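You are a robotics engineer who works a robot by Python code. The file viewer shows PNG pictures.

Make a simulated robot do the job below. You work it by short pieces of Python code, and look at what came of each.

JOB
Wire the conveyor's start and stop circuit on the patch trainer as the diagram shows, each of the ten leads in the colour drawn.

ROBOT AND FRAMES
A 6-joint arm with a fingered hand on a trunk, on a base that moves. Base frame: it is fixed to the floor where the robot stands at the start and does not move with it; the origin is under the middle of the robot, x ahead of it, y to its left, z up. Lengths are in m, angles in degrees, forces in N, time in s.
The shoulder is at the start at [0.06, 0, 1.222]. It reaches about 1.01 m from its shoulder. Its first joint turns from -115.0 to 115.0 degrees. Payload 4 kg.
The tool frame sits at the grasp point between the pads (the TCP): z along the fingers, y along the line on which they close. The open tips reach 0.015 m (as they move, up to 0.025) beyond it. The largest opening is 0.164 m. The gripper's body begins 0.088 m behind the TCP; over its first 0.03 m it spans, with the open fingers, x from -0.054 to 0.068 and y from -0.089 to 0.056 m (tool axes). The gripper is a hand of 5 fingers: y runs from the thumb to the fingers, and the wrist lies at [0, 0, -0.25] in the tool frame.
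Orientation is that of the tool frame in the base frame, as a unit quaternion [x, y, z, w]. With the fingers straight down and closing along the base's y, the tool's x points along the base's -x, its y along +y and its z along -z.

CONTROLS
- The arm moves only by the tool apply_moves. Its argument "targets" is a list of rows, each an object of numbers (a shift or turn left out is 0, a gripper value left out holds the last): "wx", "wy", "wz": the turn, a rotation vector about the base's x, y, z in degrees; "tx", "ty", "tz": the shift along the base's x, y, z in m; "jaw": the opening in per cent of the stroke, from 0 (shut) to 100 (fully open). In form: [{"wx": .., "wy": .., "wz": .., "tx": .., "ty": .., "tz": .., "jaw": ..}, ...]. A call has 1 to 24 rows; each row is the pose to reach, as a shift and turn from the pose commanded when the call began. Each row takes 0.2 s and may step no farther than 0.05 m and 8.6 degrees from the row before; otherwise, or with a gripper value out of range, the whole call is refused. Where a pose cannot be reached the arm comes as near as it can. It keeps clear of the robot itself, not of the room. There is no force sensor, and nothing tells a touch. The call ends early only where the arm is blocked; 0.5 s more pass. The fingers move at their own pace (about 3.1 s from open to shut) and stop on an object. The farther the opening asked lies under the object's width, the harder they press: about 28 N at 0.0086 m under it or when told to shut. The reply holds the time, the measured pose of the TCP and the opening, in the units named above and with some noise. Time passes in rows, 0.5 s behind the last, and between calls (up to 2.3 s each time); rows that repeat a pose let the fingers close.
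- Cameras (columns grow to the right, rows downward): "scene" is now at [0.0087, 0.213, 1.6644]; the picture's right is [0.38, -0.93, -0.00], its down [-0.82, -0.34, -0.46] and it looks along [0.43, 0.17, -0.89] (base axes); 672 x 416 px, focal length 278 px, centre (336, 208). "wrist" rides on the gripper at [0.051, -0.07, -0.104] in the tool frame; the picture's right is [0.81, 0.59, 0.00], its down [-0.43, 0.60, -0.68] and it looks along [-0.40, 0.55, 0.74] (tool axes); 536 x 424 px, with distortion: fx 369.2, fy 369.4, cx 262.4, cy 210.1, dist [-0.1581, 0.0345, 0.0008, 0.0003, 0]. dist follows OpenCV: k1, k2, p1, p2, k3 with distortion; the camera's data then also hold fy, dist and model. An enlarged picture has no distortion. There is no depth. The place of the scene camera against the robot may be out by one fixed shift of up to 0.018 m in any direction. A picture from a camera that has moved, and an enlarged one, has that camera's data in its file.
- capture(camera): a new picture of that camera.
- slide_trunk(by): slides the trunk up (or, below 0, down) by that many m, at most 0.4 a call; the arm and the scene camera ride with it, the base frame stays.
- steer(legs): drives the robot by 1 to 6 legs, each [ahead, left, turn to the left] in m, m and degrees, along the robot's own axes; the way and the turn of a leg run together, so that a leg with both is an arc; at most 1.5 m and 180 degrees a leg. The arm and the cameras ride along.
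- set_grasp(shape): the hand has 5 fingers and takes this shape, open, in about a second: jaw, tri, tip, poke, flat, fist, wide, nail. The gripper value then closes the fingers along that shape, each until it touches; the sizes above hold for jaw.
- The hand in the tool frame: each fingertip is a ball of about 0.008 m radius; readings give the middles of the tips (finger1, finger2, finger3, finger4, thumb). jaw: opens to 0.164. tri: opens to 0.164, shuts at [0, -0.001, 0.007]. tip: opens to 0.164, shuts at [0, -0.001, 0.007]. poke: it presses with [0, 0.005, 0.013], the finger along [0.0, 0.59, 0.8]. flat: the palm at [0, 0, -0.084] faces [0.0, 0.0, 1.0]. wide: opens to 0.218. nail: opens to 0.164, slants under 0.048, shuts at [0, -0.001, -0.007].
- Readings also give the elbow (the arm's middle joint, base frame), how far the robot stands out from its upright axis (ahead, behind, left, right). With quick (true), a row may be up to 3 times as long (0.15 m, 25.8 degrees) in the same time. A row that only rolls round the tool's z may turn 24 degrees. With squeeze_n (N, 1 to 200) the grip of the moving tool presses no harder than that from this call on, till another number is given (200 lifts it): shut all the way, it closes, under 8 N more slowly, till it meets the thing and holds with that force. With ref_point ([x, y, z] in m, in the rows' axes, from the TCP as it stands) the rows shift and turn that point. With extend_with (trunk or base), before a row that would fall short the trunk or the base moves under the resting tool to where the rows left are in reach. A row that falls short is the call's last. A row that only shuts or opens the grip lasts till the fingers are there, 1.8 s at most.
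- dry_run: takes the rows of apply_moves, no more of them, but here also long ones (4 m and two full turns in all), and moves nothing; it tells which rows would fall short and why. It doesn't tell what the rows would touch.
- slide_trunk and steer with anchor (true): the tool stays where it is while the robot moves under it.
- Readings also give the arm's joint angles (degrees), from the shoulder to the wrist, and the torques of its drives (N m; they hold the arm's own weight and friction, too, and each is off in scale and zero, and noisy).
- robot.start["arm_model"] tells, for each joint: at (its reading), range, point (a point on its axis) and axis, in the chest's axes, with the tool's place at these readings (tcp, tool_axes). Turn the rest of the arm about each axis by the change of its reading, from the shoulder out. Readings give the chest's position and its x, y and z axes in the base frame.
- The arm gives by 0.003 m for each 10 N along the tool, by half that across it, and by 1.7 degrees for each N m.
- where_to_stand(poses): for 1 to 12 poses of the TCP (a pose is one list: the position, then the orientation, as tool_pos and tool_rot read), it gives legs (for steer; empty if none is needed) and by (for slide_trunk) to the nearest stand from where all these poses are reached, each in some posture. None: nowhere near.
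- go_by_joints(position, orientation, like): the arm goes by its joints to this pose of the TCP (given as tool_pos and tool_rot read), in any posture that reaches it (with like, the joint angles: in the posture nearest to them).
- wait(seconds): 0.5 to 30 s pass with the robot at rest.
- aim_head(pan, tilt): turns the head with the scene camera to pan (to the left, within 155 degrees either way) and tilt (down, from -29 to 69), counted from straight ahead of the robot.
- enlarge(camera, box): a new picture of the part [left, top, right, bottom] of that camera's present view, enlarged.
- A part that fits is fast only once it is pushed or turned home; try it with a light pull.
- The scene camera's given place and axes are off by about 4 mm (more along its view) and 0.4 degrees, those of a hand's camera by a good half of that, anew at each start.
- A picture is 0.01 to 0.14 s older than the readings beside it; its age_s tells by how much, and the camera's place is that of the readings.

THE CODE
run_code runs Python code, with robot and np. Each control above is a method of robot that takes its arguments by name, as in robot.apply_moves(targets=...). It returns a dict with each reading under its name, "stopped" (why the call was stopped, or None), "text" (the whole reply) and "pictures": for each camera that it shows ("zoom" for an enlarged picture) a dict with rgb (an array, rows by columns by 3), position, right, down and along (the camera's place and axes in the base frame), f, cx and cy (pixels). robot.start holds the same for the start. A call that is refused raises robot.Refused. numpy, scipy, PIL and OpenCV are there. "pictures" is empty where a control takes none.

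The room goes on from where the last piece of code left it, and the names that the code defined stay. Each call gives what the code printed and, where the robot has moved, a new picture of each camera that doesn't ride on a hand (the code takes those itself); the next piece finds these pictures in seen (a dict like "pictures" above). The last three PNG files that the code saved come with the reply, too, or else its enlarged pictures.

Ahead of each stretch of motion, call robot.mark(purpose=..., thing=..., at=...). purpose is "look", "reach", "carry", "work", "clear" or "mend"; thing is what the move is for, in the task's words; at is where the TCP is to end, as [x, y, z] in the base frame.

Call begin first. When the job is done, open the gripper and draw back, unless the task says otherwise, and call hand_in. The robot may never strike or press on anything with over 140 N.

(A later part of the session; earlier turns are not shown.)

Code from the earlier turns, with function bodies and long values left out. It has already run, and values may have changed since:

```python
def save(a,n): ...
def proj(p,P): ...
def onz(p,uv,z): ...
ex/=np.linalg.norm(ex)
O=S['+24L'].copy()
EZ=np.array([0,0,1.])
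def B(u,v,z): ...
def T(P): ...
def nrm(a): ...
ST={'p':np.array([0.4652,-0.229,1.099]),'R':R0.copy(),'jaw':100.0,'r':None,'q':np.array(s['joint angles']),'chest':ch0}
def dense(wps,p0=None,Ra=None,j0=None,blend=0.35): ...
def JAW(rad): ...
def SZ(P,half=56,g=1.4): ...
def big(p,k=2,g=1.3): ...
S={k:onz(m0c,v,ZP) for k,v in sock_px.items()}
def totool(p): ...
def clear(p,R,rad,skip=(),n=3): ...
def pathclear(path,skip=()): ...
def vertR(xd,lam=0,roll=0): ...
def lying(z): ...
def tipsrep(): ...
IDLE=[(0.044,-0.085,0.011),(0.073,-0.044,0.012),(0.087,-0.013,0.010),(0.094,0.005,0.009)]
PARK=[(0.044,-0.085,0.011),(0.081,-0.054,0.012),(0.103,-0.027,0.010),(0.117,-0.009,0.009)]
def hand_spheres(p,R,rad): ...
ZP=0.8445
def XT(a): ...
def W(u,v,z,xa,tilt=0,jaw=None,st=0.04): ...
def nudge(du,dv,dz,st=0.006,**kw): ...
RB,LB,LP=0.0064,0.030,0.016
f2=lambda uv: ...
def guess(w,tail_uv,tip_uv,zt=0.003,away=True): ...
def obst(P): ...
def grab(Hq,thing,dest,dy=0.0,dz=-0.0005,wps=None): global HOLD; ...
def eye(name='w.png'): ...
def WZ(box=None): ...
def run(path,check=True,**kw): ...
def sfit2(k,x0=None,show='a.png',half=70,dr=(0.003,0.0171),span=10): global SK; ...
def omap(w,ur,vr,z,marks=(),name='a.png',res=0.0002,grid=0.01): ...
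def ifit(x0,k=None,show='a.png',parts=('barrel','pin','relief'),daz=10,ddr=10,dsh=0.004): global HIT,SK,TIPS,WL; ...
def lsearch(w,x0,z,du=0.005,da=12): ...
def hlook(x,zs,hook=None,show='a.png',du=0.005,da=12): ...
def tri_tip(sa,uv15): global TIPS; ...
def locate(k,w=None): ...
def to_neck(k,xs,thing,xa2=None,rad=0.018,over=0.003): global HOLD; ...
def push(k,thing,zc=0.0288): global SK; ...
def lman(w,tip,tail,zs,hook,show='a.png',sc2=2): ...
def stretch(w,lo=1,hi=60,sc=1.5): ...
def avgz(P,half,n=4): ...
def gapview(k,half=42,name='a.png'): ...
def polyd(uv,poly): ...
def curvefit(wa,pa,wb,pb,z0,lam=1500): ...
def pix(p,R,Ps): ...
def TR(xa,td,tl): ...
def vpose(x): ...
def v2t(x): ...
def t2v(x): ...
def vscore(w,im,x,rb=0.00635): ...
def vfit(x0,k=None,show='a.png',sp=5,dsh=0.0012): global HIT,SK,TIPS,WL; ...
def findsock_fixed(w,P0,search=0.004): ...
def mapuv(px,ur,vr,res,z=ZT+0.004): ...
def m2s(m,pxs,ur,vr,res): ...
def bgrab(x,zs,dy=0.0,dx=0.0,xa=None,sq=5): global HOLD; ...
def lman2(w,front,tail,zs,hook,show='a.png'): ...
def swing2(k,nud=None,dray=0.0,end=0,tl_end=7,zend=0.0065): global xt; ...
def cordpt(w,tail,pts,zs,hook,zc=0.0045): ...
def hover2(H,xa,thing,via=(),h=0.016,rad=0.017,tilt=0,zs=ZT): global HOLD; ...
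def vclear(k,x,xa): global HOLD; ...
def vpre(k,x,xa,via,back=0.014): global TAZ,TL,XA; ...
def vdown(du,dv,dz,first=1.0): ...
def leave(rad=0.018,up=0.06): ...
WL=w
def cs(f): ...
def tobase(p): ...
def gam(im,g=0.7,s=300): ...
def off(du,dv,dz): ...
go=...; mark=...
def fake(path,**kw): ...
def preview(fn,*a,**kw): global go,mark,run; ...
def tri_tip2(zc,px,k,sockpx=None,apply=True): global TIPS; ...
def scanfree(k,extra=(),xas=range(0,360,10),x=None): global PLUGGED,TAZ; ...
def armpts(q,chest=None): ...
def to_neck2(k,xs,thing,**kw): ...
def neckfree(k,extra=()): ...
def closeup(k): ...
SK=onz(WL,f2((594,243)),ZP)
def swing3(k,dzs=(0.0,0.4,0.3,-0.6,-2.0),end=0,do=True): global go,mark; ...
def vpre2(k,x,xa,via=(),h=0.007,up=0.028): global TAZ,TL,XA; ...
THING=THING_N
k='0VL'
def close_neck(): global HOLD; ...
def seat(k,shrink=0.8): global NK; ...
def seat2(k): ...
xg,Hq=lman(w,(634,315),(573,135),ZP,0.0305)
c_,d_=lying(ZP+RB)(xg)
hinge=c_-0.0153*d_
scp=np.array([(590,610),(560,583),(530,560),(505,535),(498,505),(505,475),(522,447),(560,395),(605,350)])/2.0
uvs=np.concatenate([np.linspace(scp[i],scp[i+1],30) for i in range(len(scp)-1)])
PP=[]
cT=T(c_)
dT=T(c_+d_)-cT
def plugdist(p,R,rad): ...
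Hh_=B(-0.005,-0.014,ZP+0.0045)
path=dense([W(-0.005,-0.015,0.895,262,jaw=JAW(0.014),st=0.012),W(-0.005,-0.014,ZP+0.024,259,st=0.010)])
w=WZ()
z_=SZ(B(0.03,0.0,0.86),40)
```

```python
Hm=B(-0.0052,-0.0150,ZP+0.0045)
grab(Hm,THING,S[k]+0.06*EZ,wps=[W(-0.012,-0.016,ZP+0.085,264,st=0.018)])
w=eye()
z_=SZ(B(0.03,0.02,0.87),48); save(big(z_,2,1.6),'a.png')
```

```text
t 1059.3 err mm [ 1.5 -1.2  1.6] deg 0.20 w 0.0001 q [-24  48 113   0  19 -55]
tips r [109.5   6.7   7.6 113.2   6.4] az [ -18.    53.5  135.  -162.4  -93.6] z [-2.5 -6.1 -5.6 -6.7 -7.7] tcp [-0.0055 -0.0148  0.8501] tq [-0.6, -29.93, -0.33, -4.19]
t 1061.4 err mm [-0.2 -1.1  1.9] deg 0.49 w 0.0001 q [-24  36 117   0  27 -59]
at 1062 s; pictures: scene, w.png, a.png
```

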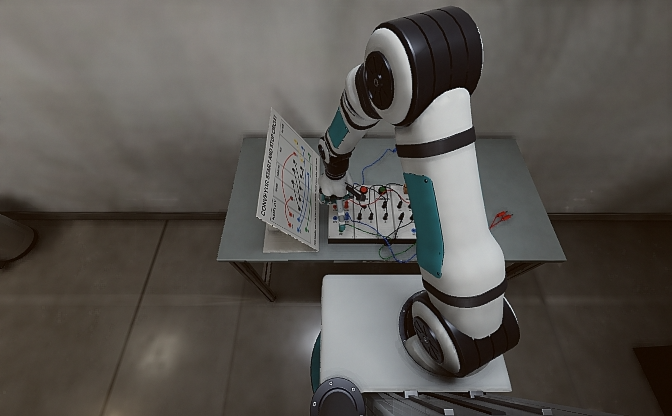

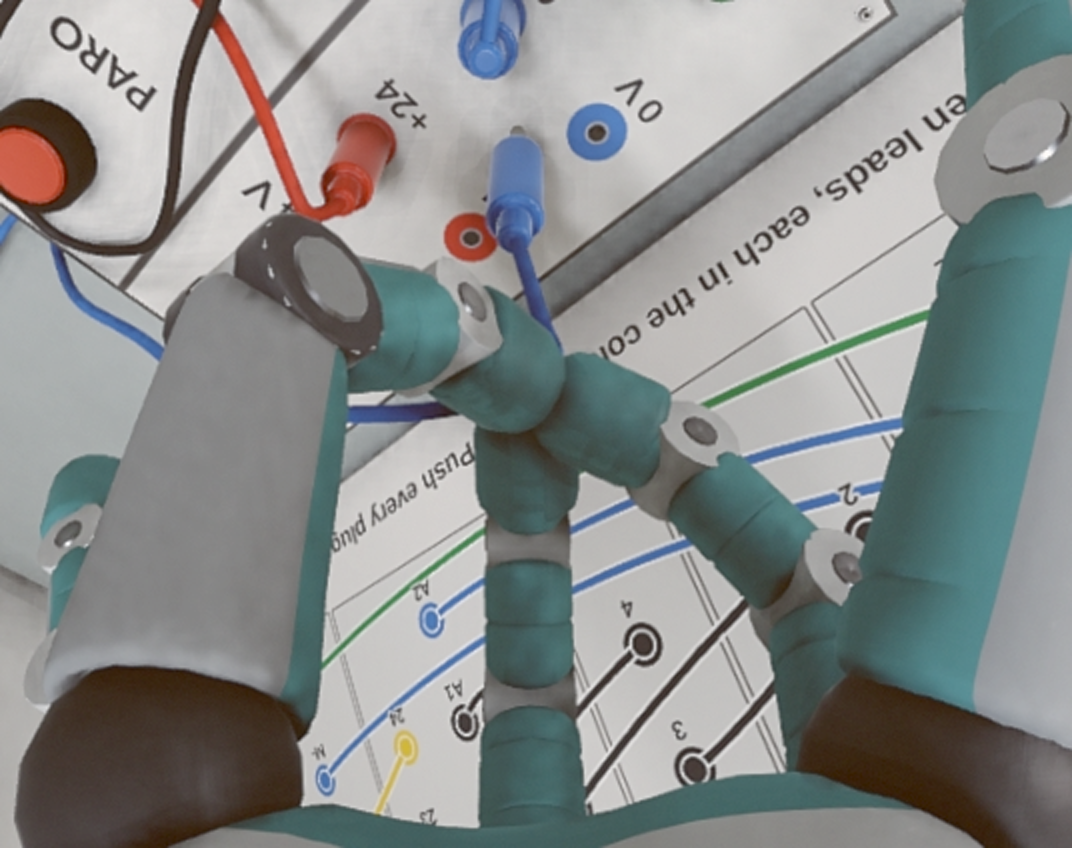

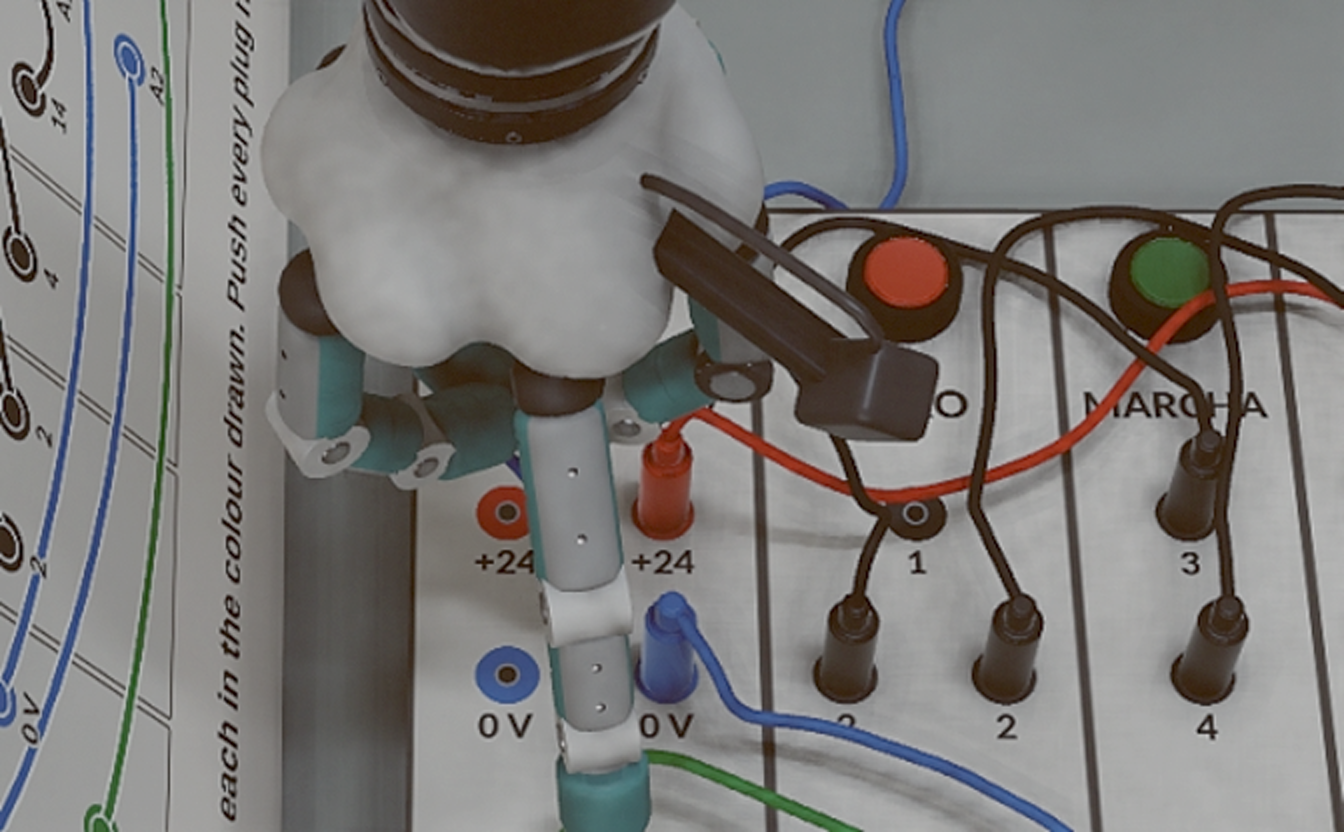

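```python
for zt in (0.018,0.024,0.030):
    g=guess(w,f2((515,238)),f2((517,130)),zt,True); print(np.round(g,4))
    xt=vfit(g,sp=6,show=None)
xt=vfit(guess(w,f2((515,238)),f2((517,130)),0.024,True),sp=6); xt=vfit(xt,k,sp=4)
```

```text
[  0.0089  -0.0191   0.018   89.8462 -73.9317]
tail [  7.6 -17.7  24.2] droop,az [ 86.4 120.5] sc 1.15 lean 3.3 dir 146
[  0.0069  -0.0164   0.024   88.7644 -55.4313]
tail [  4.4 -13.4  29.9] droop,az [ 88.  -42.4] sc 1.24 lean 2.3 dir -56
[  0.0049  -0.0138   0.03    87.6655 -54.2235]
tail [  3.4 -11.9  33.1] droop,az [ 86.4 -46.9] sc 1.26 lean 3.9 dir -51
tail [  4.4 -13.3  30. ] droop,az [ 88.  -41.7] sc 1.22 lean 2.4 dir -57
tail [  3.5 -12.1  32.7] droop,az [ 86.5 -46.7] sc 1.26 lean 3.8 dir -51
 sock off [-1.   0.9] r 8.09 ok 1.00 | tip-sock [14.5 15.1  2.3] ray hit-sock [14.3 15.3] tcp-sock [ 0.7 22.8 86.9]
at 1062 s; pictures: a.png
```

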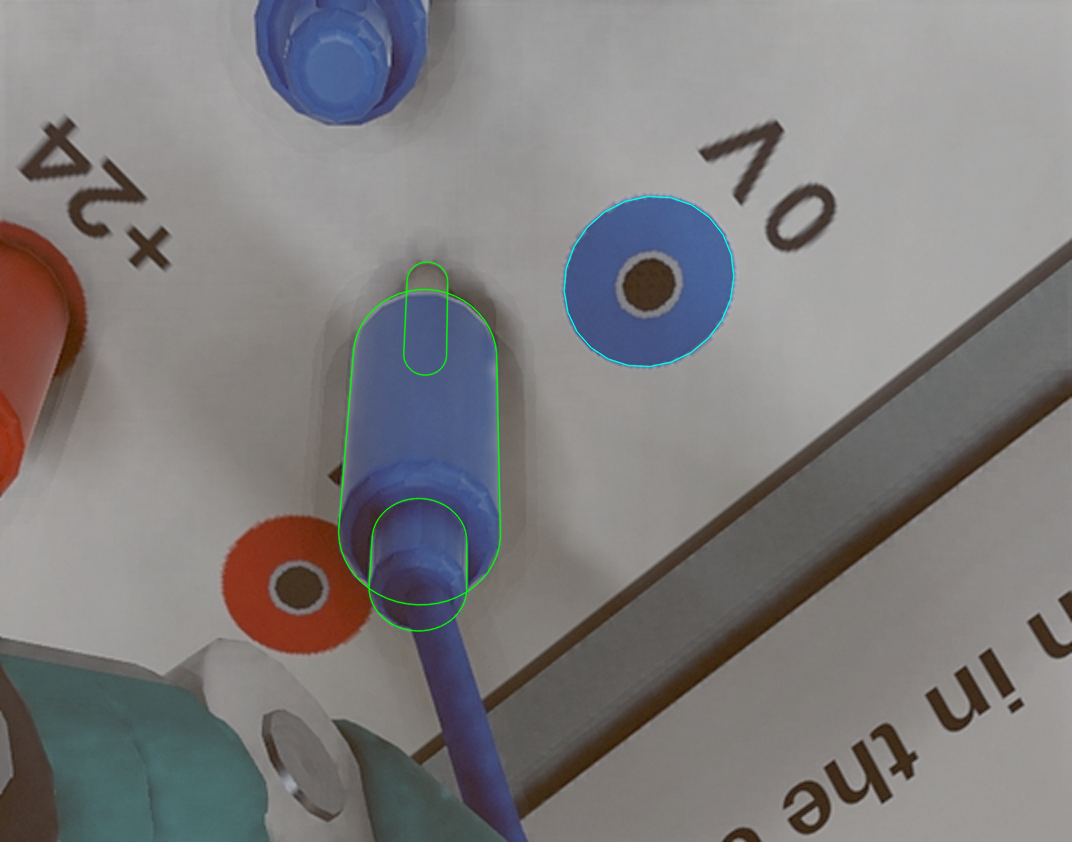

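```python
XA=264; TL=0
p=ST['p'].copy(); R=ST['R'].copy(); d=SK-TIPS; d[2]=0
mark('carry',THING,p+d+0.005*EZ)
go([(p+0.006*EZ,R,None,0.006),(p+d+0.006*EZ,R,None,0.004)])
xt=vfit(xt,k,sp=4)
zc=SZ(S[k]+0.012*EZ,14); save(zc['rgb'],'b.png'); print(proj(zc,TIPS),proj(zc,S[k]))
```

```text
t 1063.5 err mm [ 0.3 -1.5  1.4] deg 0.54 w 0.0001 q [-27  35 118   0  27 -57]
tail [ 2.6 -8.7 37.8] droop,az [ 87.4 -42.7] sc 0.99 lean 2.9 dir -55
 sock off [-0.7  0.1] r 8.08 ok 0.92 | tip-sock [-3.8  2.1  2.7] ray hit-sock [-4.1  2.4] tcp-sock [-13.7   8.   92.4]
[316.2581 219.1233] [336.4064 233.8802]
at 1065 s; pictures: scene, a.png, b.png
```

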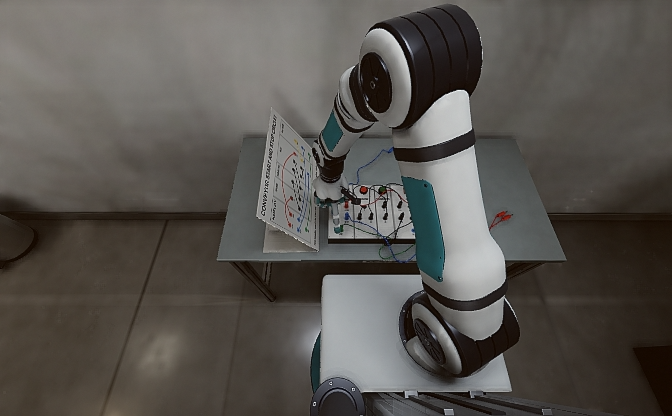

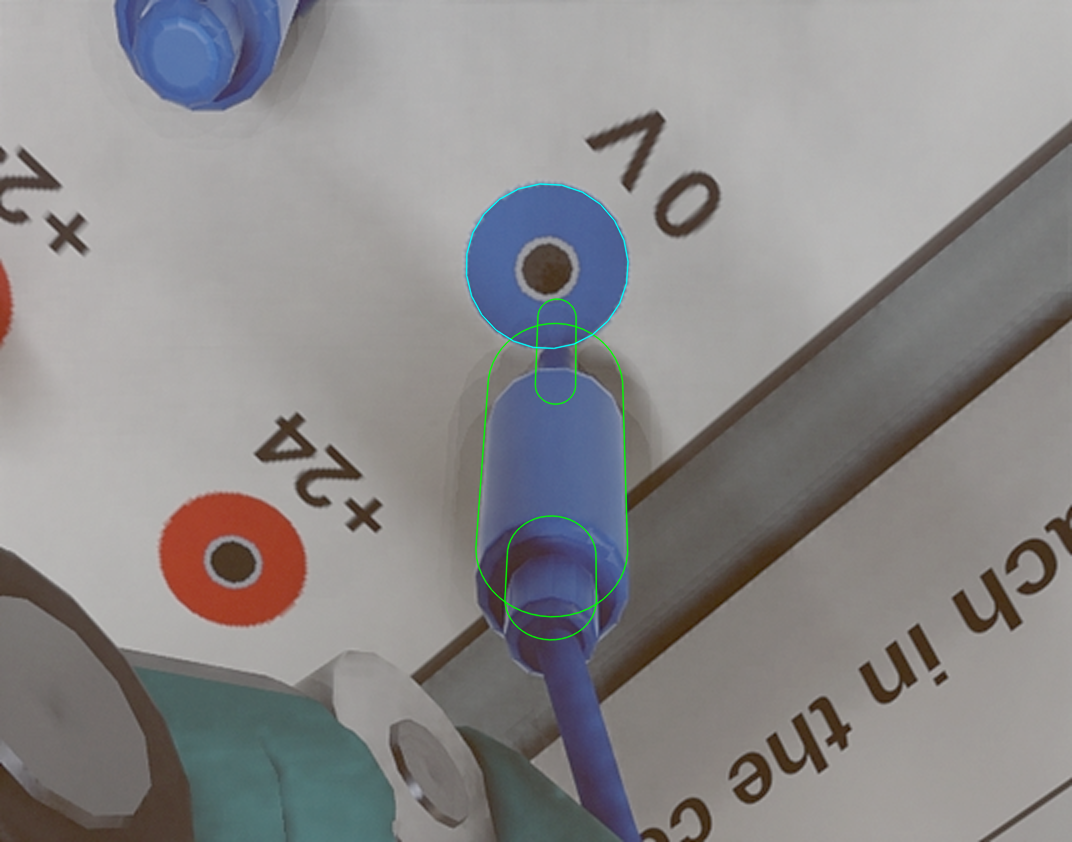

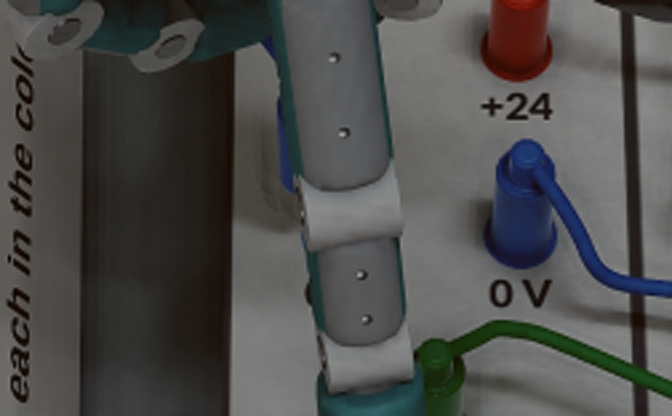

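```python
wt_=totool(WL)
for zt in (0.028,0.033,0.038):
    g=guess(wt_,f2((552,635)),f2((556,352)),zt,True); print(np.round(g,4))
    x_=vfit(g,k,sp=3,show=None)
xt=vfit(guess(wt_,f2((552,635)),f2((556,352)),0.033,True),k,sp=3); w=eye()
```

```text
[ 0.0046 -0.011   0.028  89.4135 99.3886]
tail [ 2.2 -7.6 34. ] droop,az [ 89.7 -51.9] sc 1.23 lean 0.6 dir -54
 sock off [-0.6  0.1] r 8.07 ok 0.92 | tip-sock [-6.   4.4  6.5] ray hit-sock [-7.5  5.8] tcp-sock [-13.7   8.   92.4]
[  0.0028  -0.0087   0.033   89.5528 -16.4158]
tail [ 2.2 -7.7 34. ] droop,az [ 89.7 -37.4] sc 1.23 lean 0.6 dir -61
 sock off [-0.7  0.1] r 8.07 ok 0.92 | tip-sock [-6.   4.4  6.5] ray hit-sock [-7.5  5.8] tcp-sock [-13.7   8.   92.4]
[  0.0011  -0.0064   0.038   88.7293 -41.1408]
tail [ 0.9 -6.  37.7] droop,az [ 88.6 -22.5] sc 1.23 lean 1.7 dir -72
 sock off [-0.7  0.1] r 8.07 ok 0.92 | tip-sock [-7.3  4.8  2.7] ray hit-sock [-7.6  5.2] tcp-sock [-13.7   8.   92.4]
tail [ 2.3 -7.8 33.7] droop,az [ 89.8 -38.2] sc 1.23 lean 0.5 dir -61
 sock off [-0.7  0.1] r 8.07 ok 0.92 | tip-sock [-5.9  4.3  6.7] ray hit-sock [-7.5  5.8] tcp-sock [-13.7   8.   92.4]
at 1065 s; pictures: a.png, w.png
```

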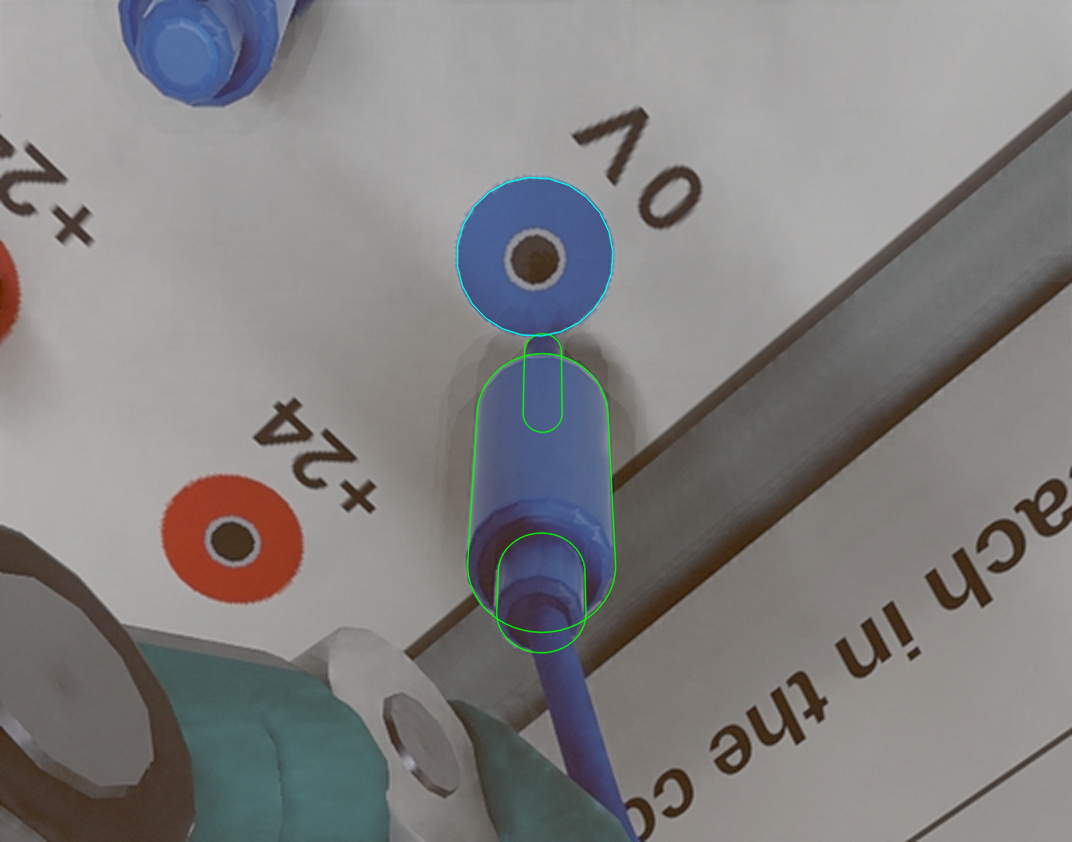

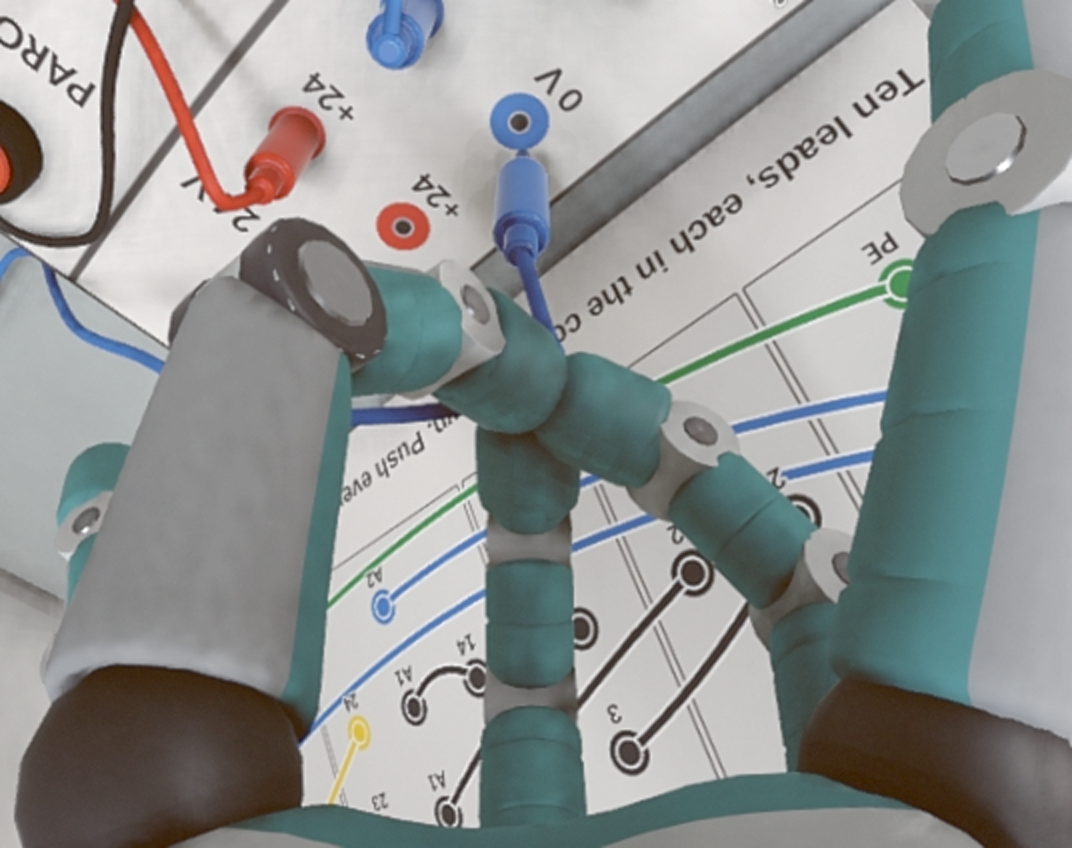

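```python
p=ST['p'].copy(); R=ST['R'].copy(); d=SK-TIPS; d[2]=0
o=np.array(WL['position']); r_=nrm(TIPS-o); print(np.round(T(O+r_),2))
p1=p+d-0.0035*EZ-0.002*r_*[1,1,0]
mark('carry',THING,p1); go([(p+d-0.002*r_*[1,1,0]-0.001*EZ,R,None,0.0025),(p1,R,None,0.0025)])
xt=vfit(xt,k,sp=3); closeup(k)
```

```text
[-0.29  0.26 -0.92]
t 1065.9 err mm [ 0.2 -1.2  0.8] deg 0.61 w 0.0001 q [-26  35 119   0  26 -57]
tail [ 0.4 -8.3 34. ] droop,az [  86.6 -151.9] sc 1.35 lean 3.2 dir 50
 sock off [0.1 0.6] r 8.07 ok 0.64 | tip-sock [2.1 3.6 2.4] ray hit-sock [1.8 3.9] tcp-sock [-8.1  3.  88.3]
at 1066 s; pictures: scene, a.png, b.png
```

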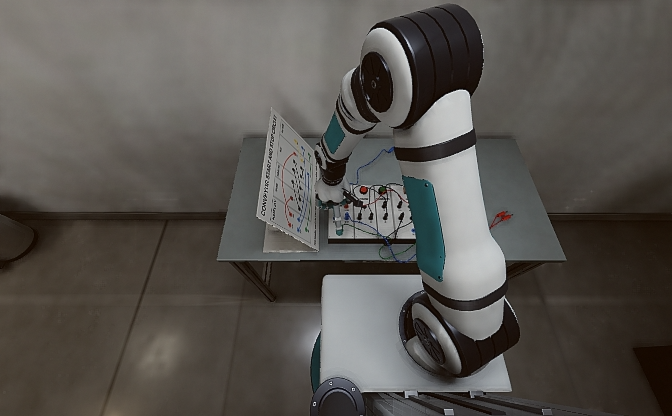

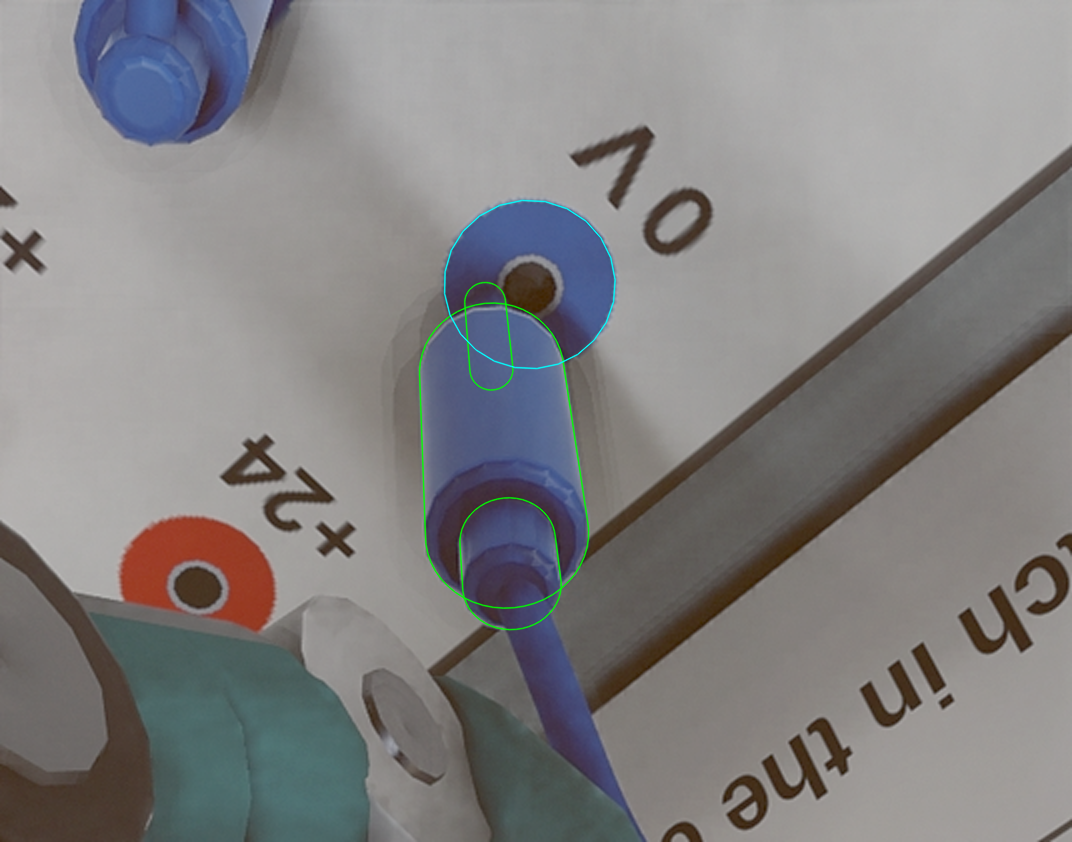

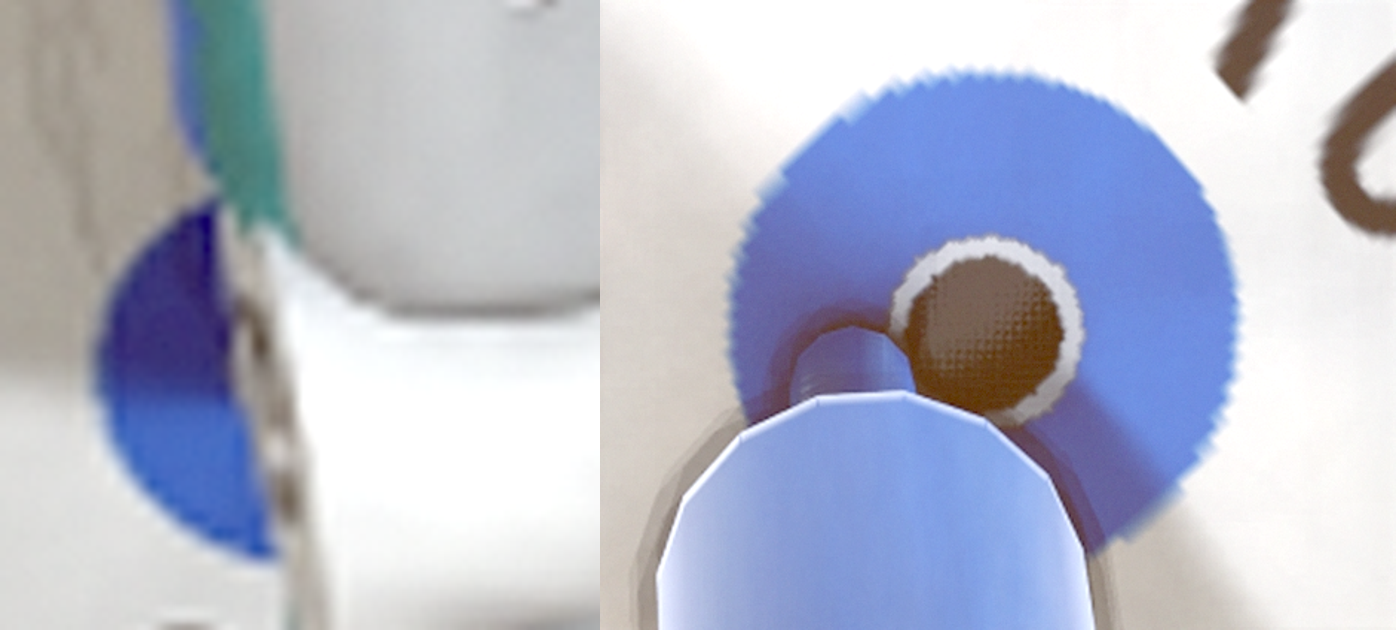

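```python
for i in range(3): x_=vfit(xt,k,sp=5,show='a.png' if i==2 else None)
```

```text
tail [ 0.4 -8.3 34.1] droop,az [  86.6 -150.6] sc 1.35 lean 3.2 dir 48
 sock off [0.1 0.6] r 8.06 ok 0.64 | tip-sock [2.1 3.6 2.3] ray hit-sock [1.9 3.8] tcp-sock [-8.1  3.  88.3]
tail [ 0.3 -8.2 34.3] droop,az [  86.6 -150.1] sc 1.35 lean 3.1 dir 47
 sock off [0.1 0.6] r 8.07 ok 0.64 | tip-sock [2.1 3.6 2.2] ray hit-sock [1.9 3.8] tcp-sock [-8.1  3.  88.3]
tail [ 0.3 -8.3 34.2] droop,az [  86.6 -149.9] sc 1.35 lean 3.1 dir 47
 sock off [0.1 0.6] r 8.07 ok 0.64 | tip-sock [2.1 3.6 2.2] ray hit-sock [1.9 3.8] tcp-sock [-8.1  3.  88.3]
at 1066 s; pictures: a.png
```

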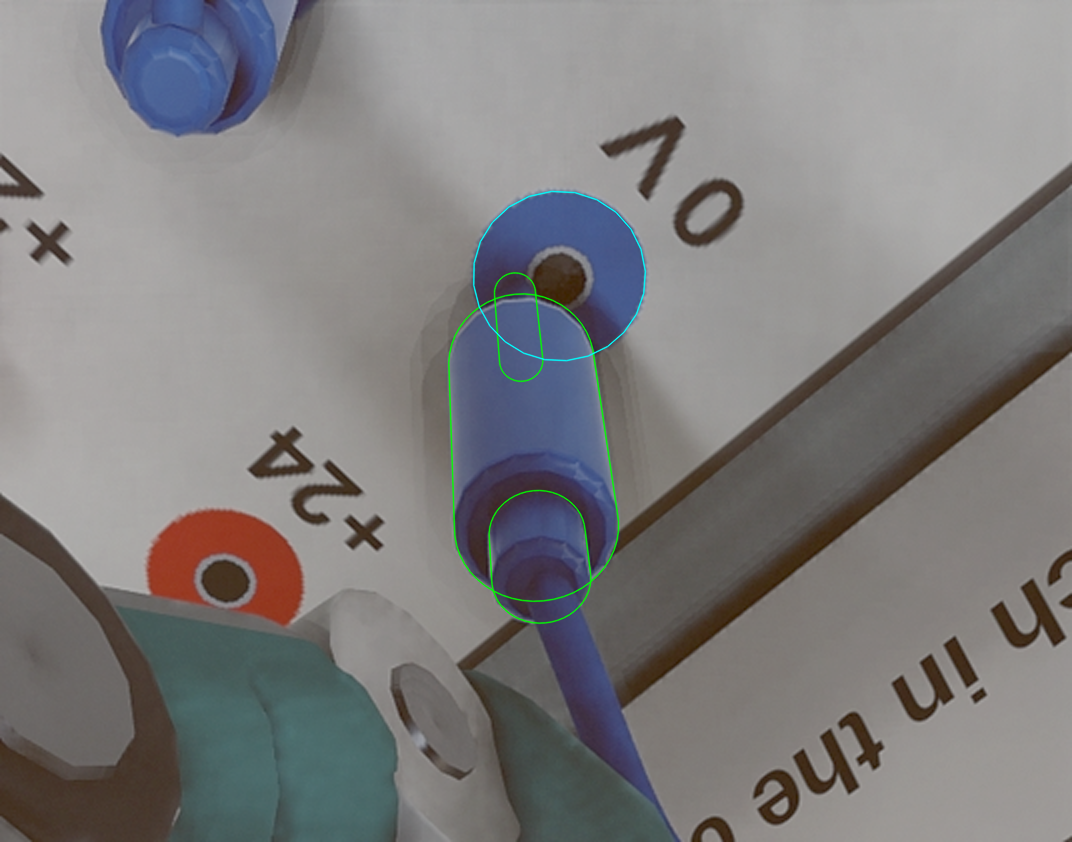

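```python
nudge(0,0,2.5,st=0.003)
for i in range(3): xt=vfit(xt,k,sp=5,show='a.png' if i==2 else None,dsh=0.0018)
closeup(k)
```

```text
t 1066.6 err mm [ 0.7 -1.3  0.8] deg 0.58 w 0.0001 q [-26  34 120   0  26 -57]
tail [ 2.  -7.3 33.5] droop,az [88.6 -7.3] sc 1.37 lean 1.7 dir -86
 sock off [-0.4  0.5] r 8.05 ok 0.64 | tip-sock [ 0.  -1.6  5.4] ray hit-sock [-1.2 -0.5] tcp-sock [-7.1  3.  90.8]
tail [ 1.3 -6.4 34.4] droop,az [89.4 72.7] sc 1.37 lean 0.7 dir -136
 sock off [-0.4  0.5] r 8.06 ok 0.68 | tip-sock [-1.3  0.3  4.4] ray hit-sock [-2.2  1.2] tcp-sock [-7.1  3.  90.8]
tail [ 1.5 -6.9 33.7] droop,az [89.1 70.2] sc 1.36 lean 1.0 dir -144
 sock off [-0.4  0.5] r 8.05 ok 0.68 | tip-sock [-1.1  0.1  5.1] ray hit-sock [-2.3  1.1] tcp-sock [-7.1  3.  90.8]
at 1069 s; pictures: scene, a.png, b.png
```

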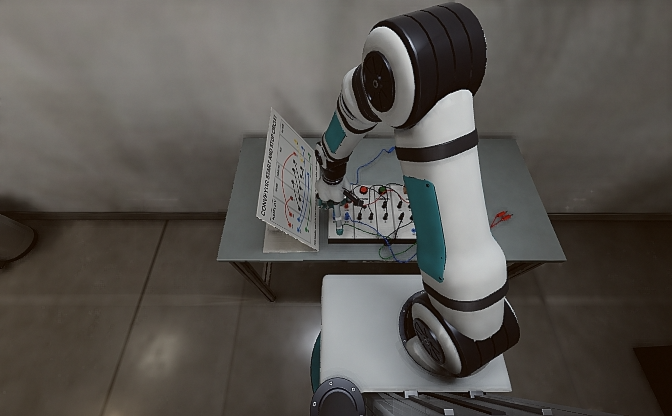

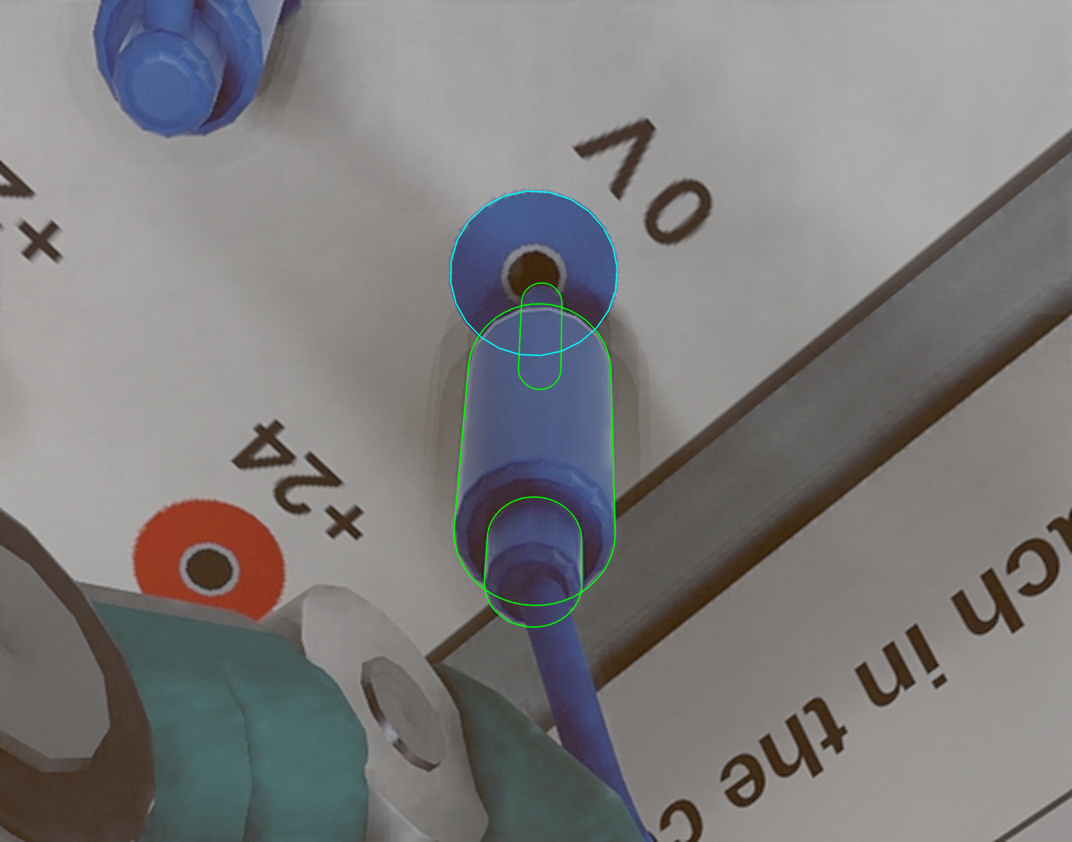

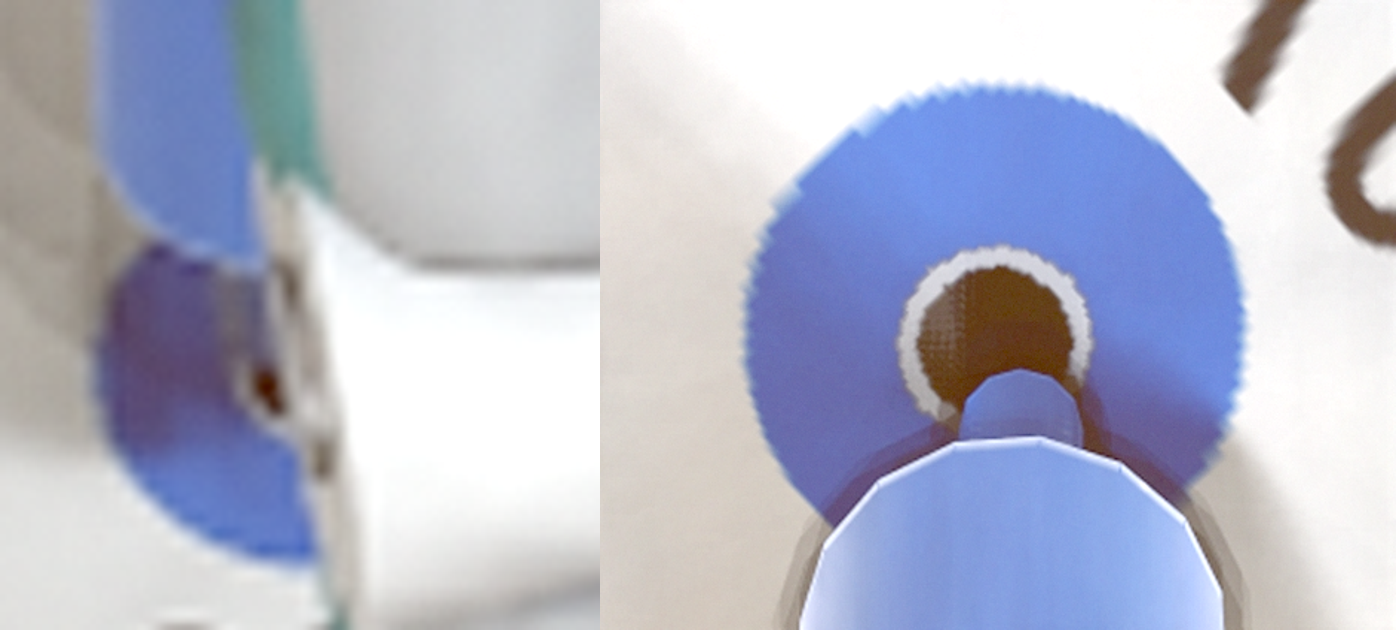

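```python
p=ST['p'].copy(); R=ST['R'].copy()
wps=[(p+0.001*(1.5*ex-0.3*EZ),R,None,.0008),(p+0.001*(1.5*ex-2.5*EZ),R,None,.0015),(p+0.001*(1.3*ex-5.5*EZ),R,None,.0015)]
mark('carry',THING,wps[-1][0]); go(wps)
xt=vfit(xt,k,sp=5,dsh=0.0018); closeup(k)
```

```text
t 1070.2 err mm [ 0.7 -0.9  0.1] deg 0.60 w 0.0001 q [-26  36 119   0  25 -58]
tail [ 1.2 -8.7 36.1] droop,az [85.4 -8.1] sc 1.25 lean 5.0 dir -87
 sock off [-0.6 -0.2] r 8.07 ok 0.60 | tip-sock [ 3.3 -2.9 -3.2] ray hit-sock [ 4.8 -4.1] tcp-sock [-5.5  4.1 84.6]
at 1070 s; pictures: scene, a.png, b.png
```

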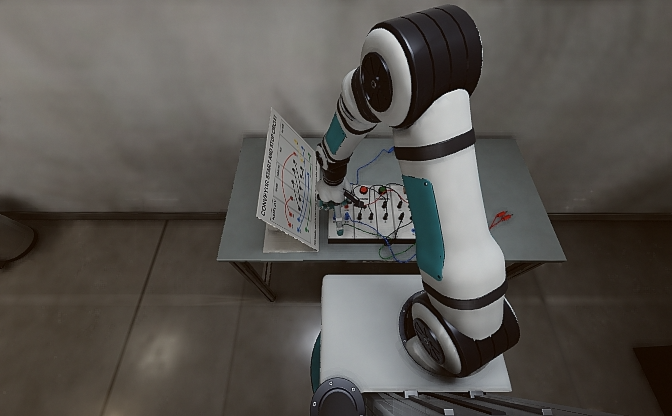

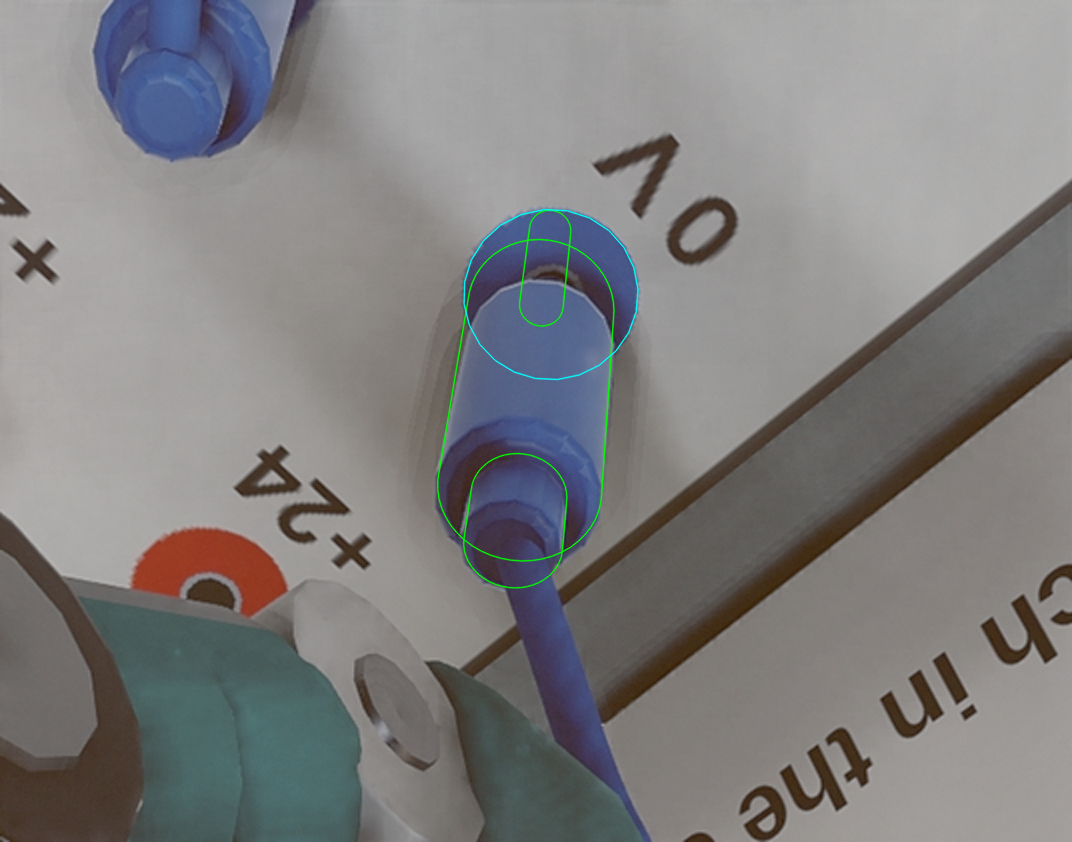

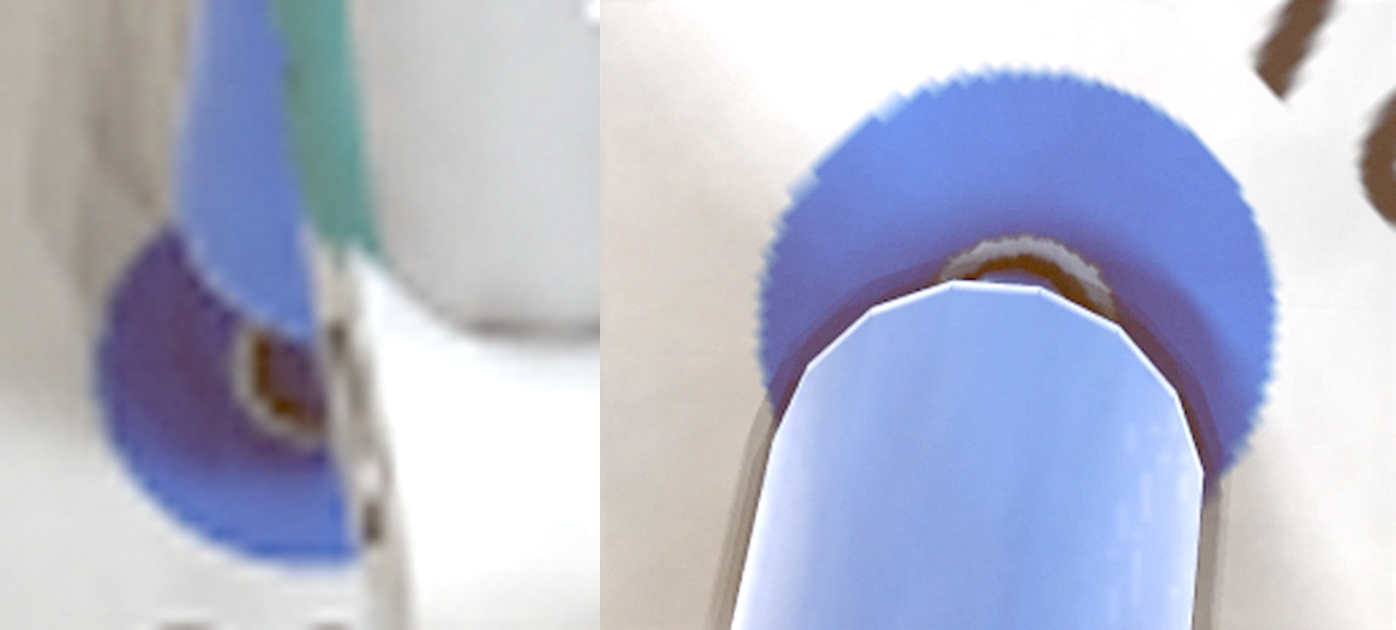

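```python
xs=sfit2(k,dr=(0.001,0.006)); w=eye()
```

```text
depth 0.7 lean [-5.2 -0. ] sc 1.41 r 8.07 ok 0.61 | rear-sock [ 4.3  0.  45.1] tcp-sock [-5.5  4.1 84.6] neck in tool [  2.7 -10.5  35.9]
at 1070 s; pictures: a.png, w.png
```

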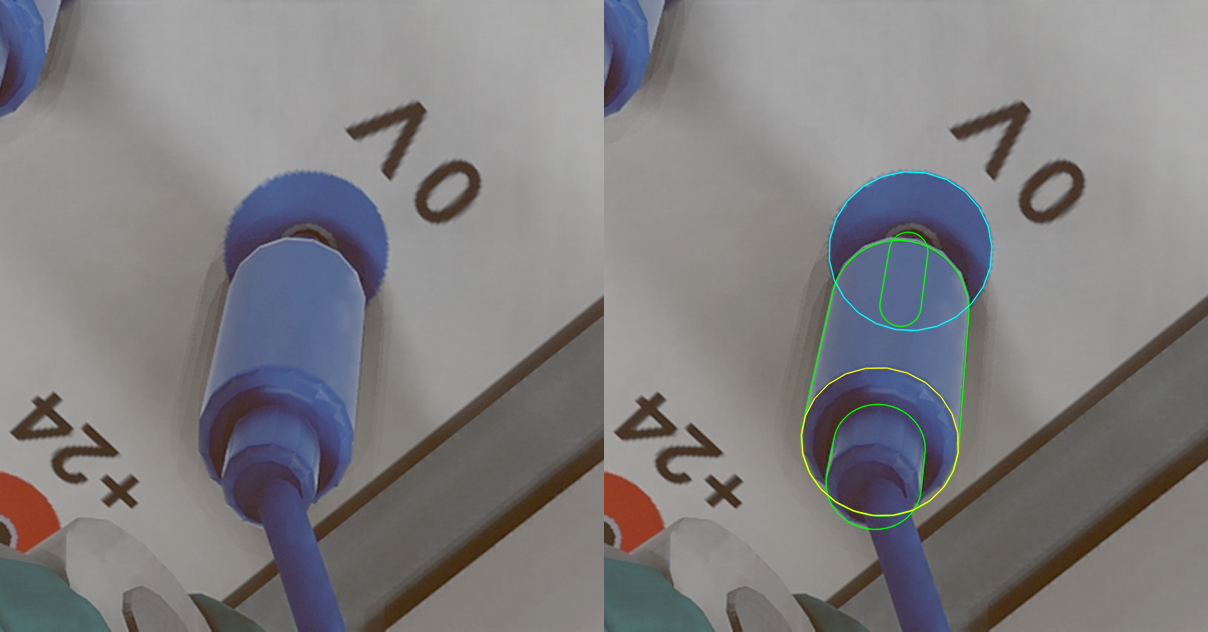

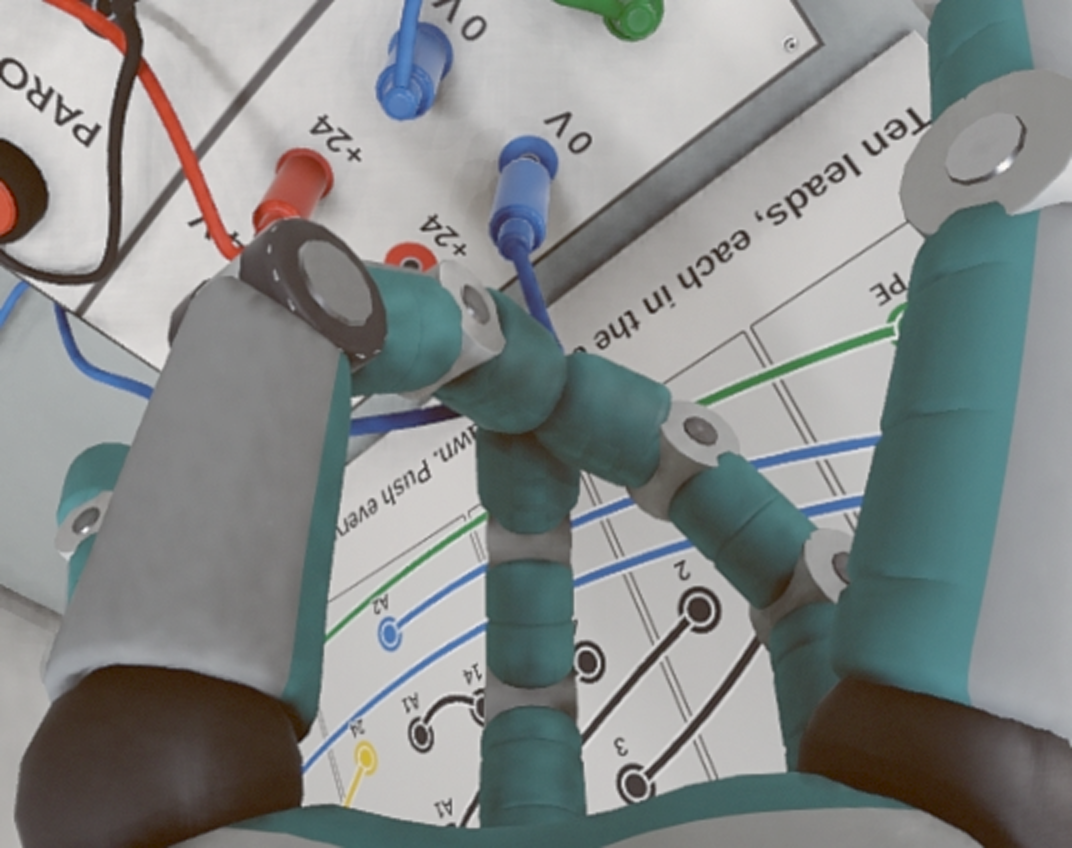

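```python
p=ST['p'].copy(); R=ST['R'].copy(); hdir=XT(159)
wps=[(p+0.001*(-2*ex+3*hdir-2.5*EZ),R,None,.004),(p+0.001*(-3.5*ex+8.5*hdir-6*EZ),R,None,.004)]
mark('work',THING,wps[-1][0]); go(wps)
xs=sfit2(k,dr=(0.001,0.005),span=14); w=eye()
```

```text
t 1071.5 err mm [ 0.7 -1.3  0.5] deg 0.50 w 0.0001 q [-27  37 118   0  26 -56]
depth 1.4 lean [-0.8  4.3] sc 1.32 r 8.05 ok 0.61 | rear-sock [ 0.7 -3.5 44.5] tcp-sock [-17.3   6.4  79. ] neck in tool [  8.  -19.   30.9]
at 1072 s; pictures: scene, a.png, w.png
```

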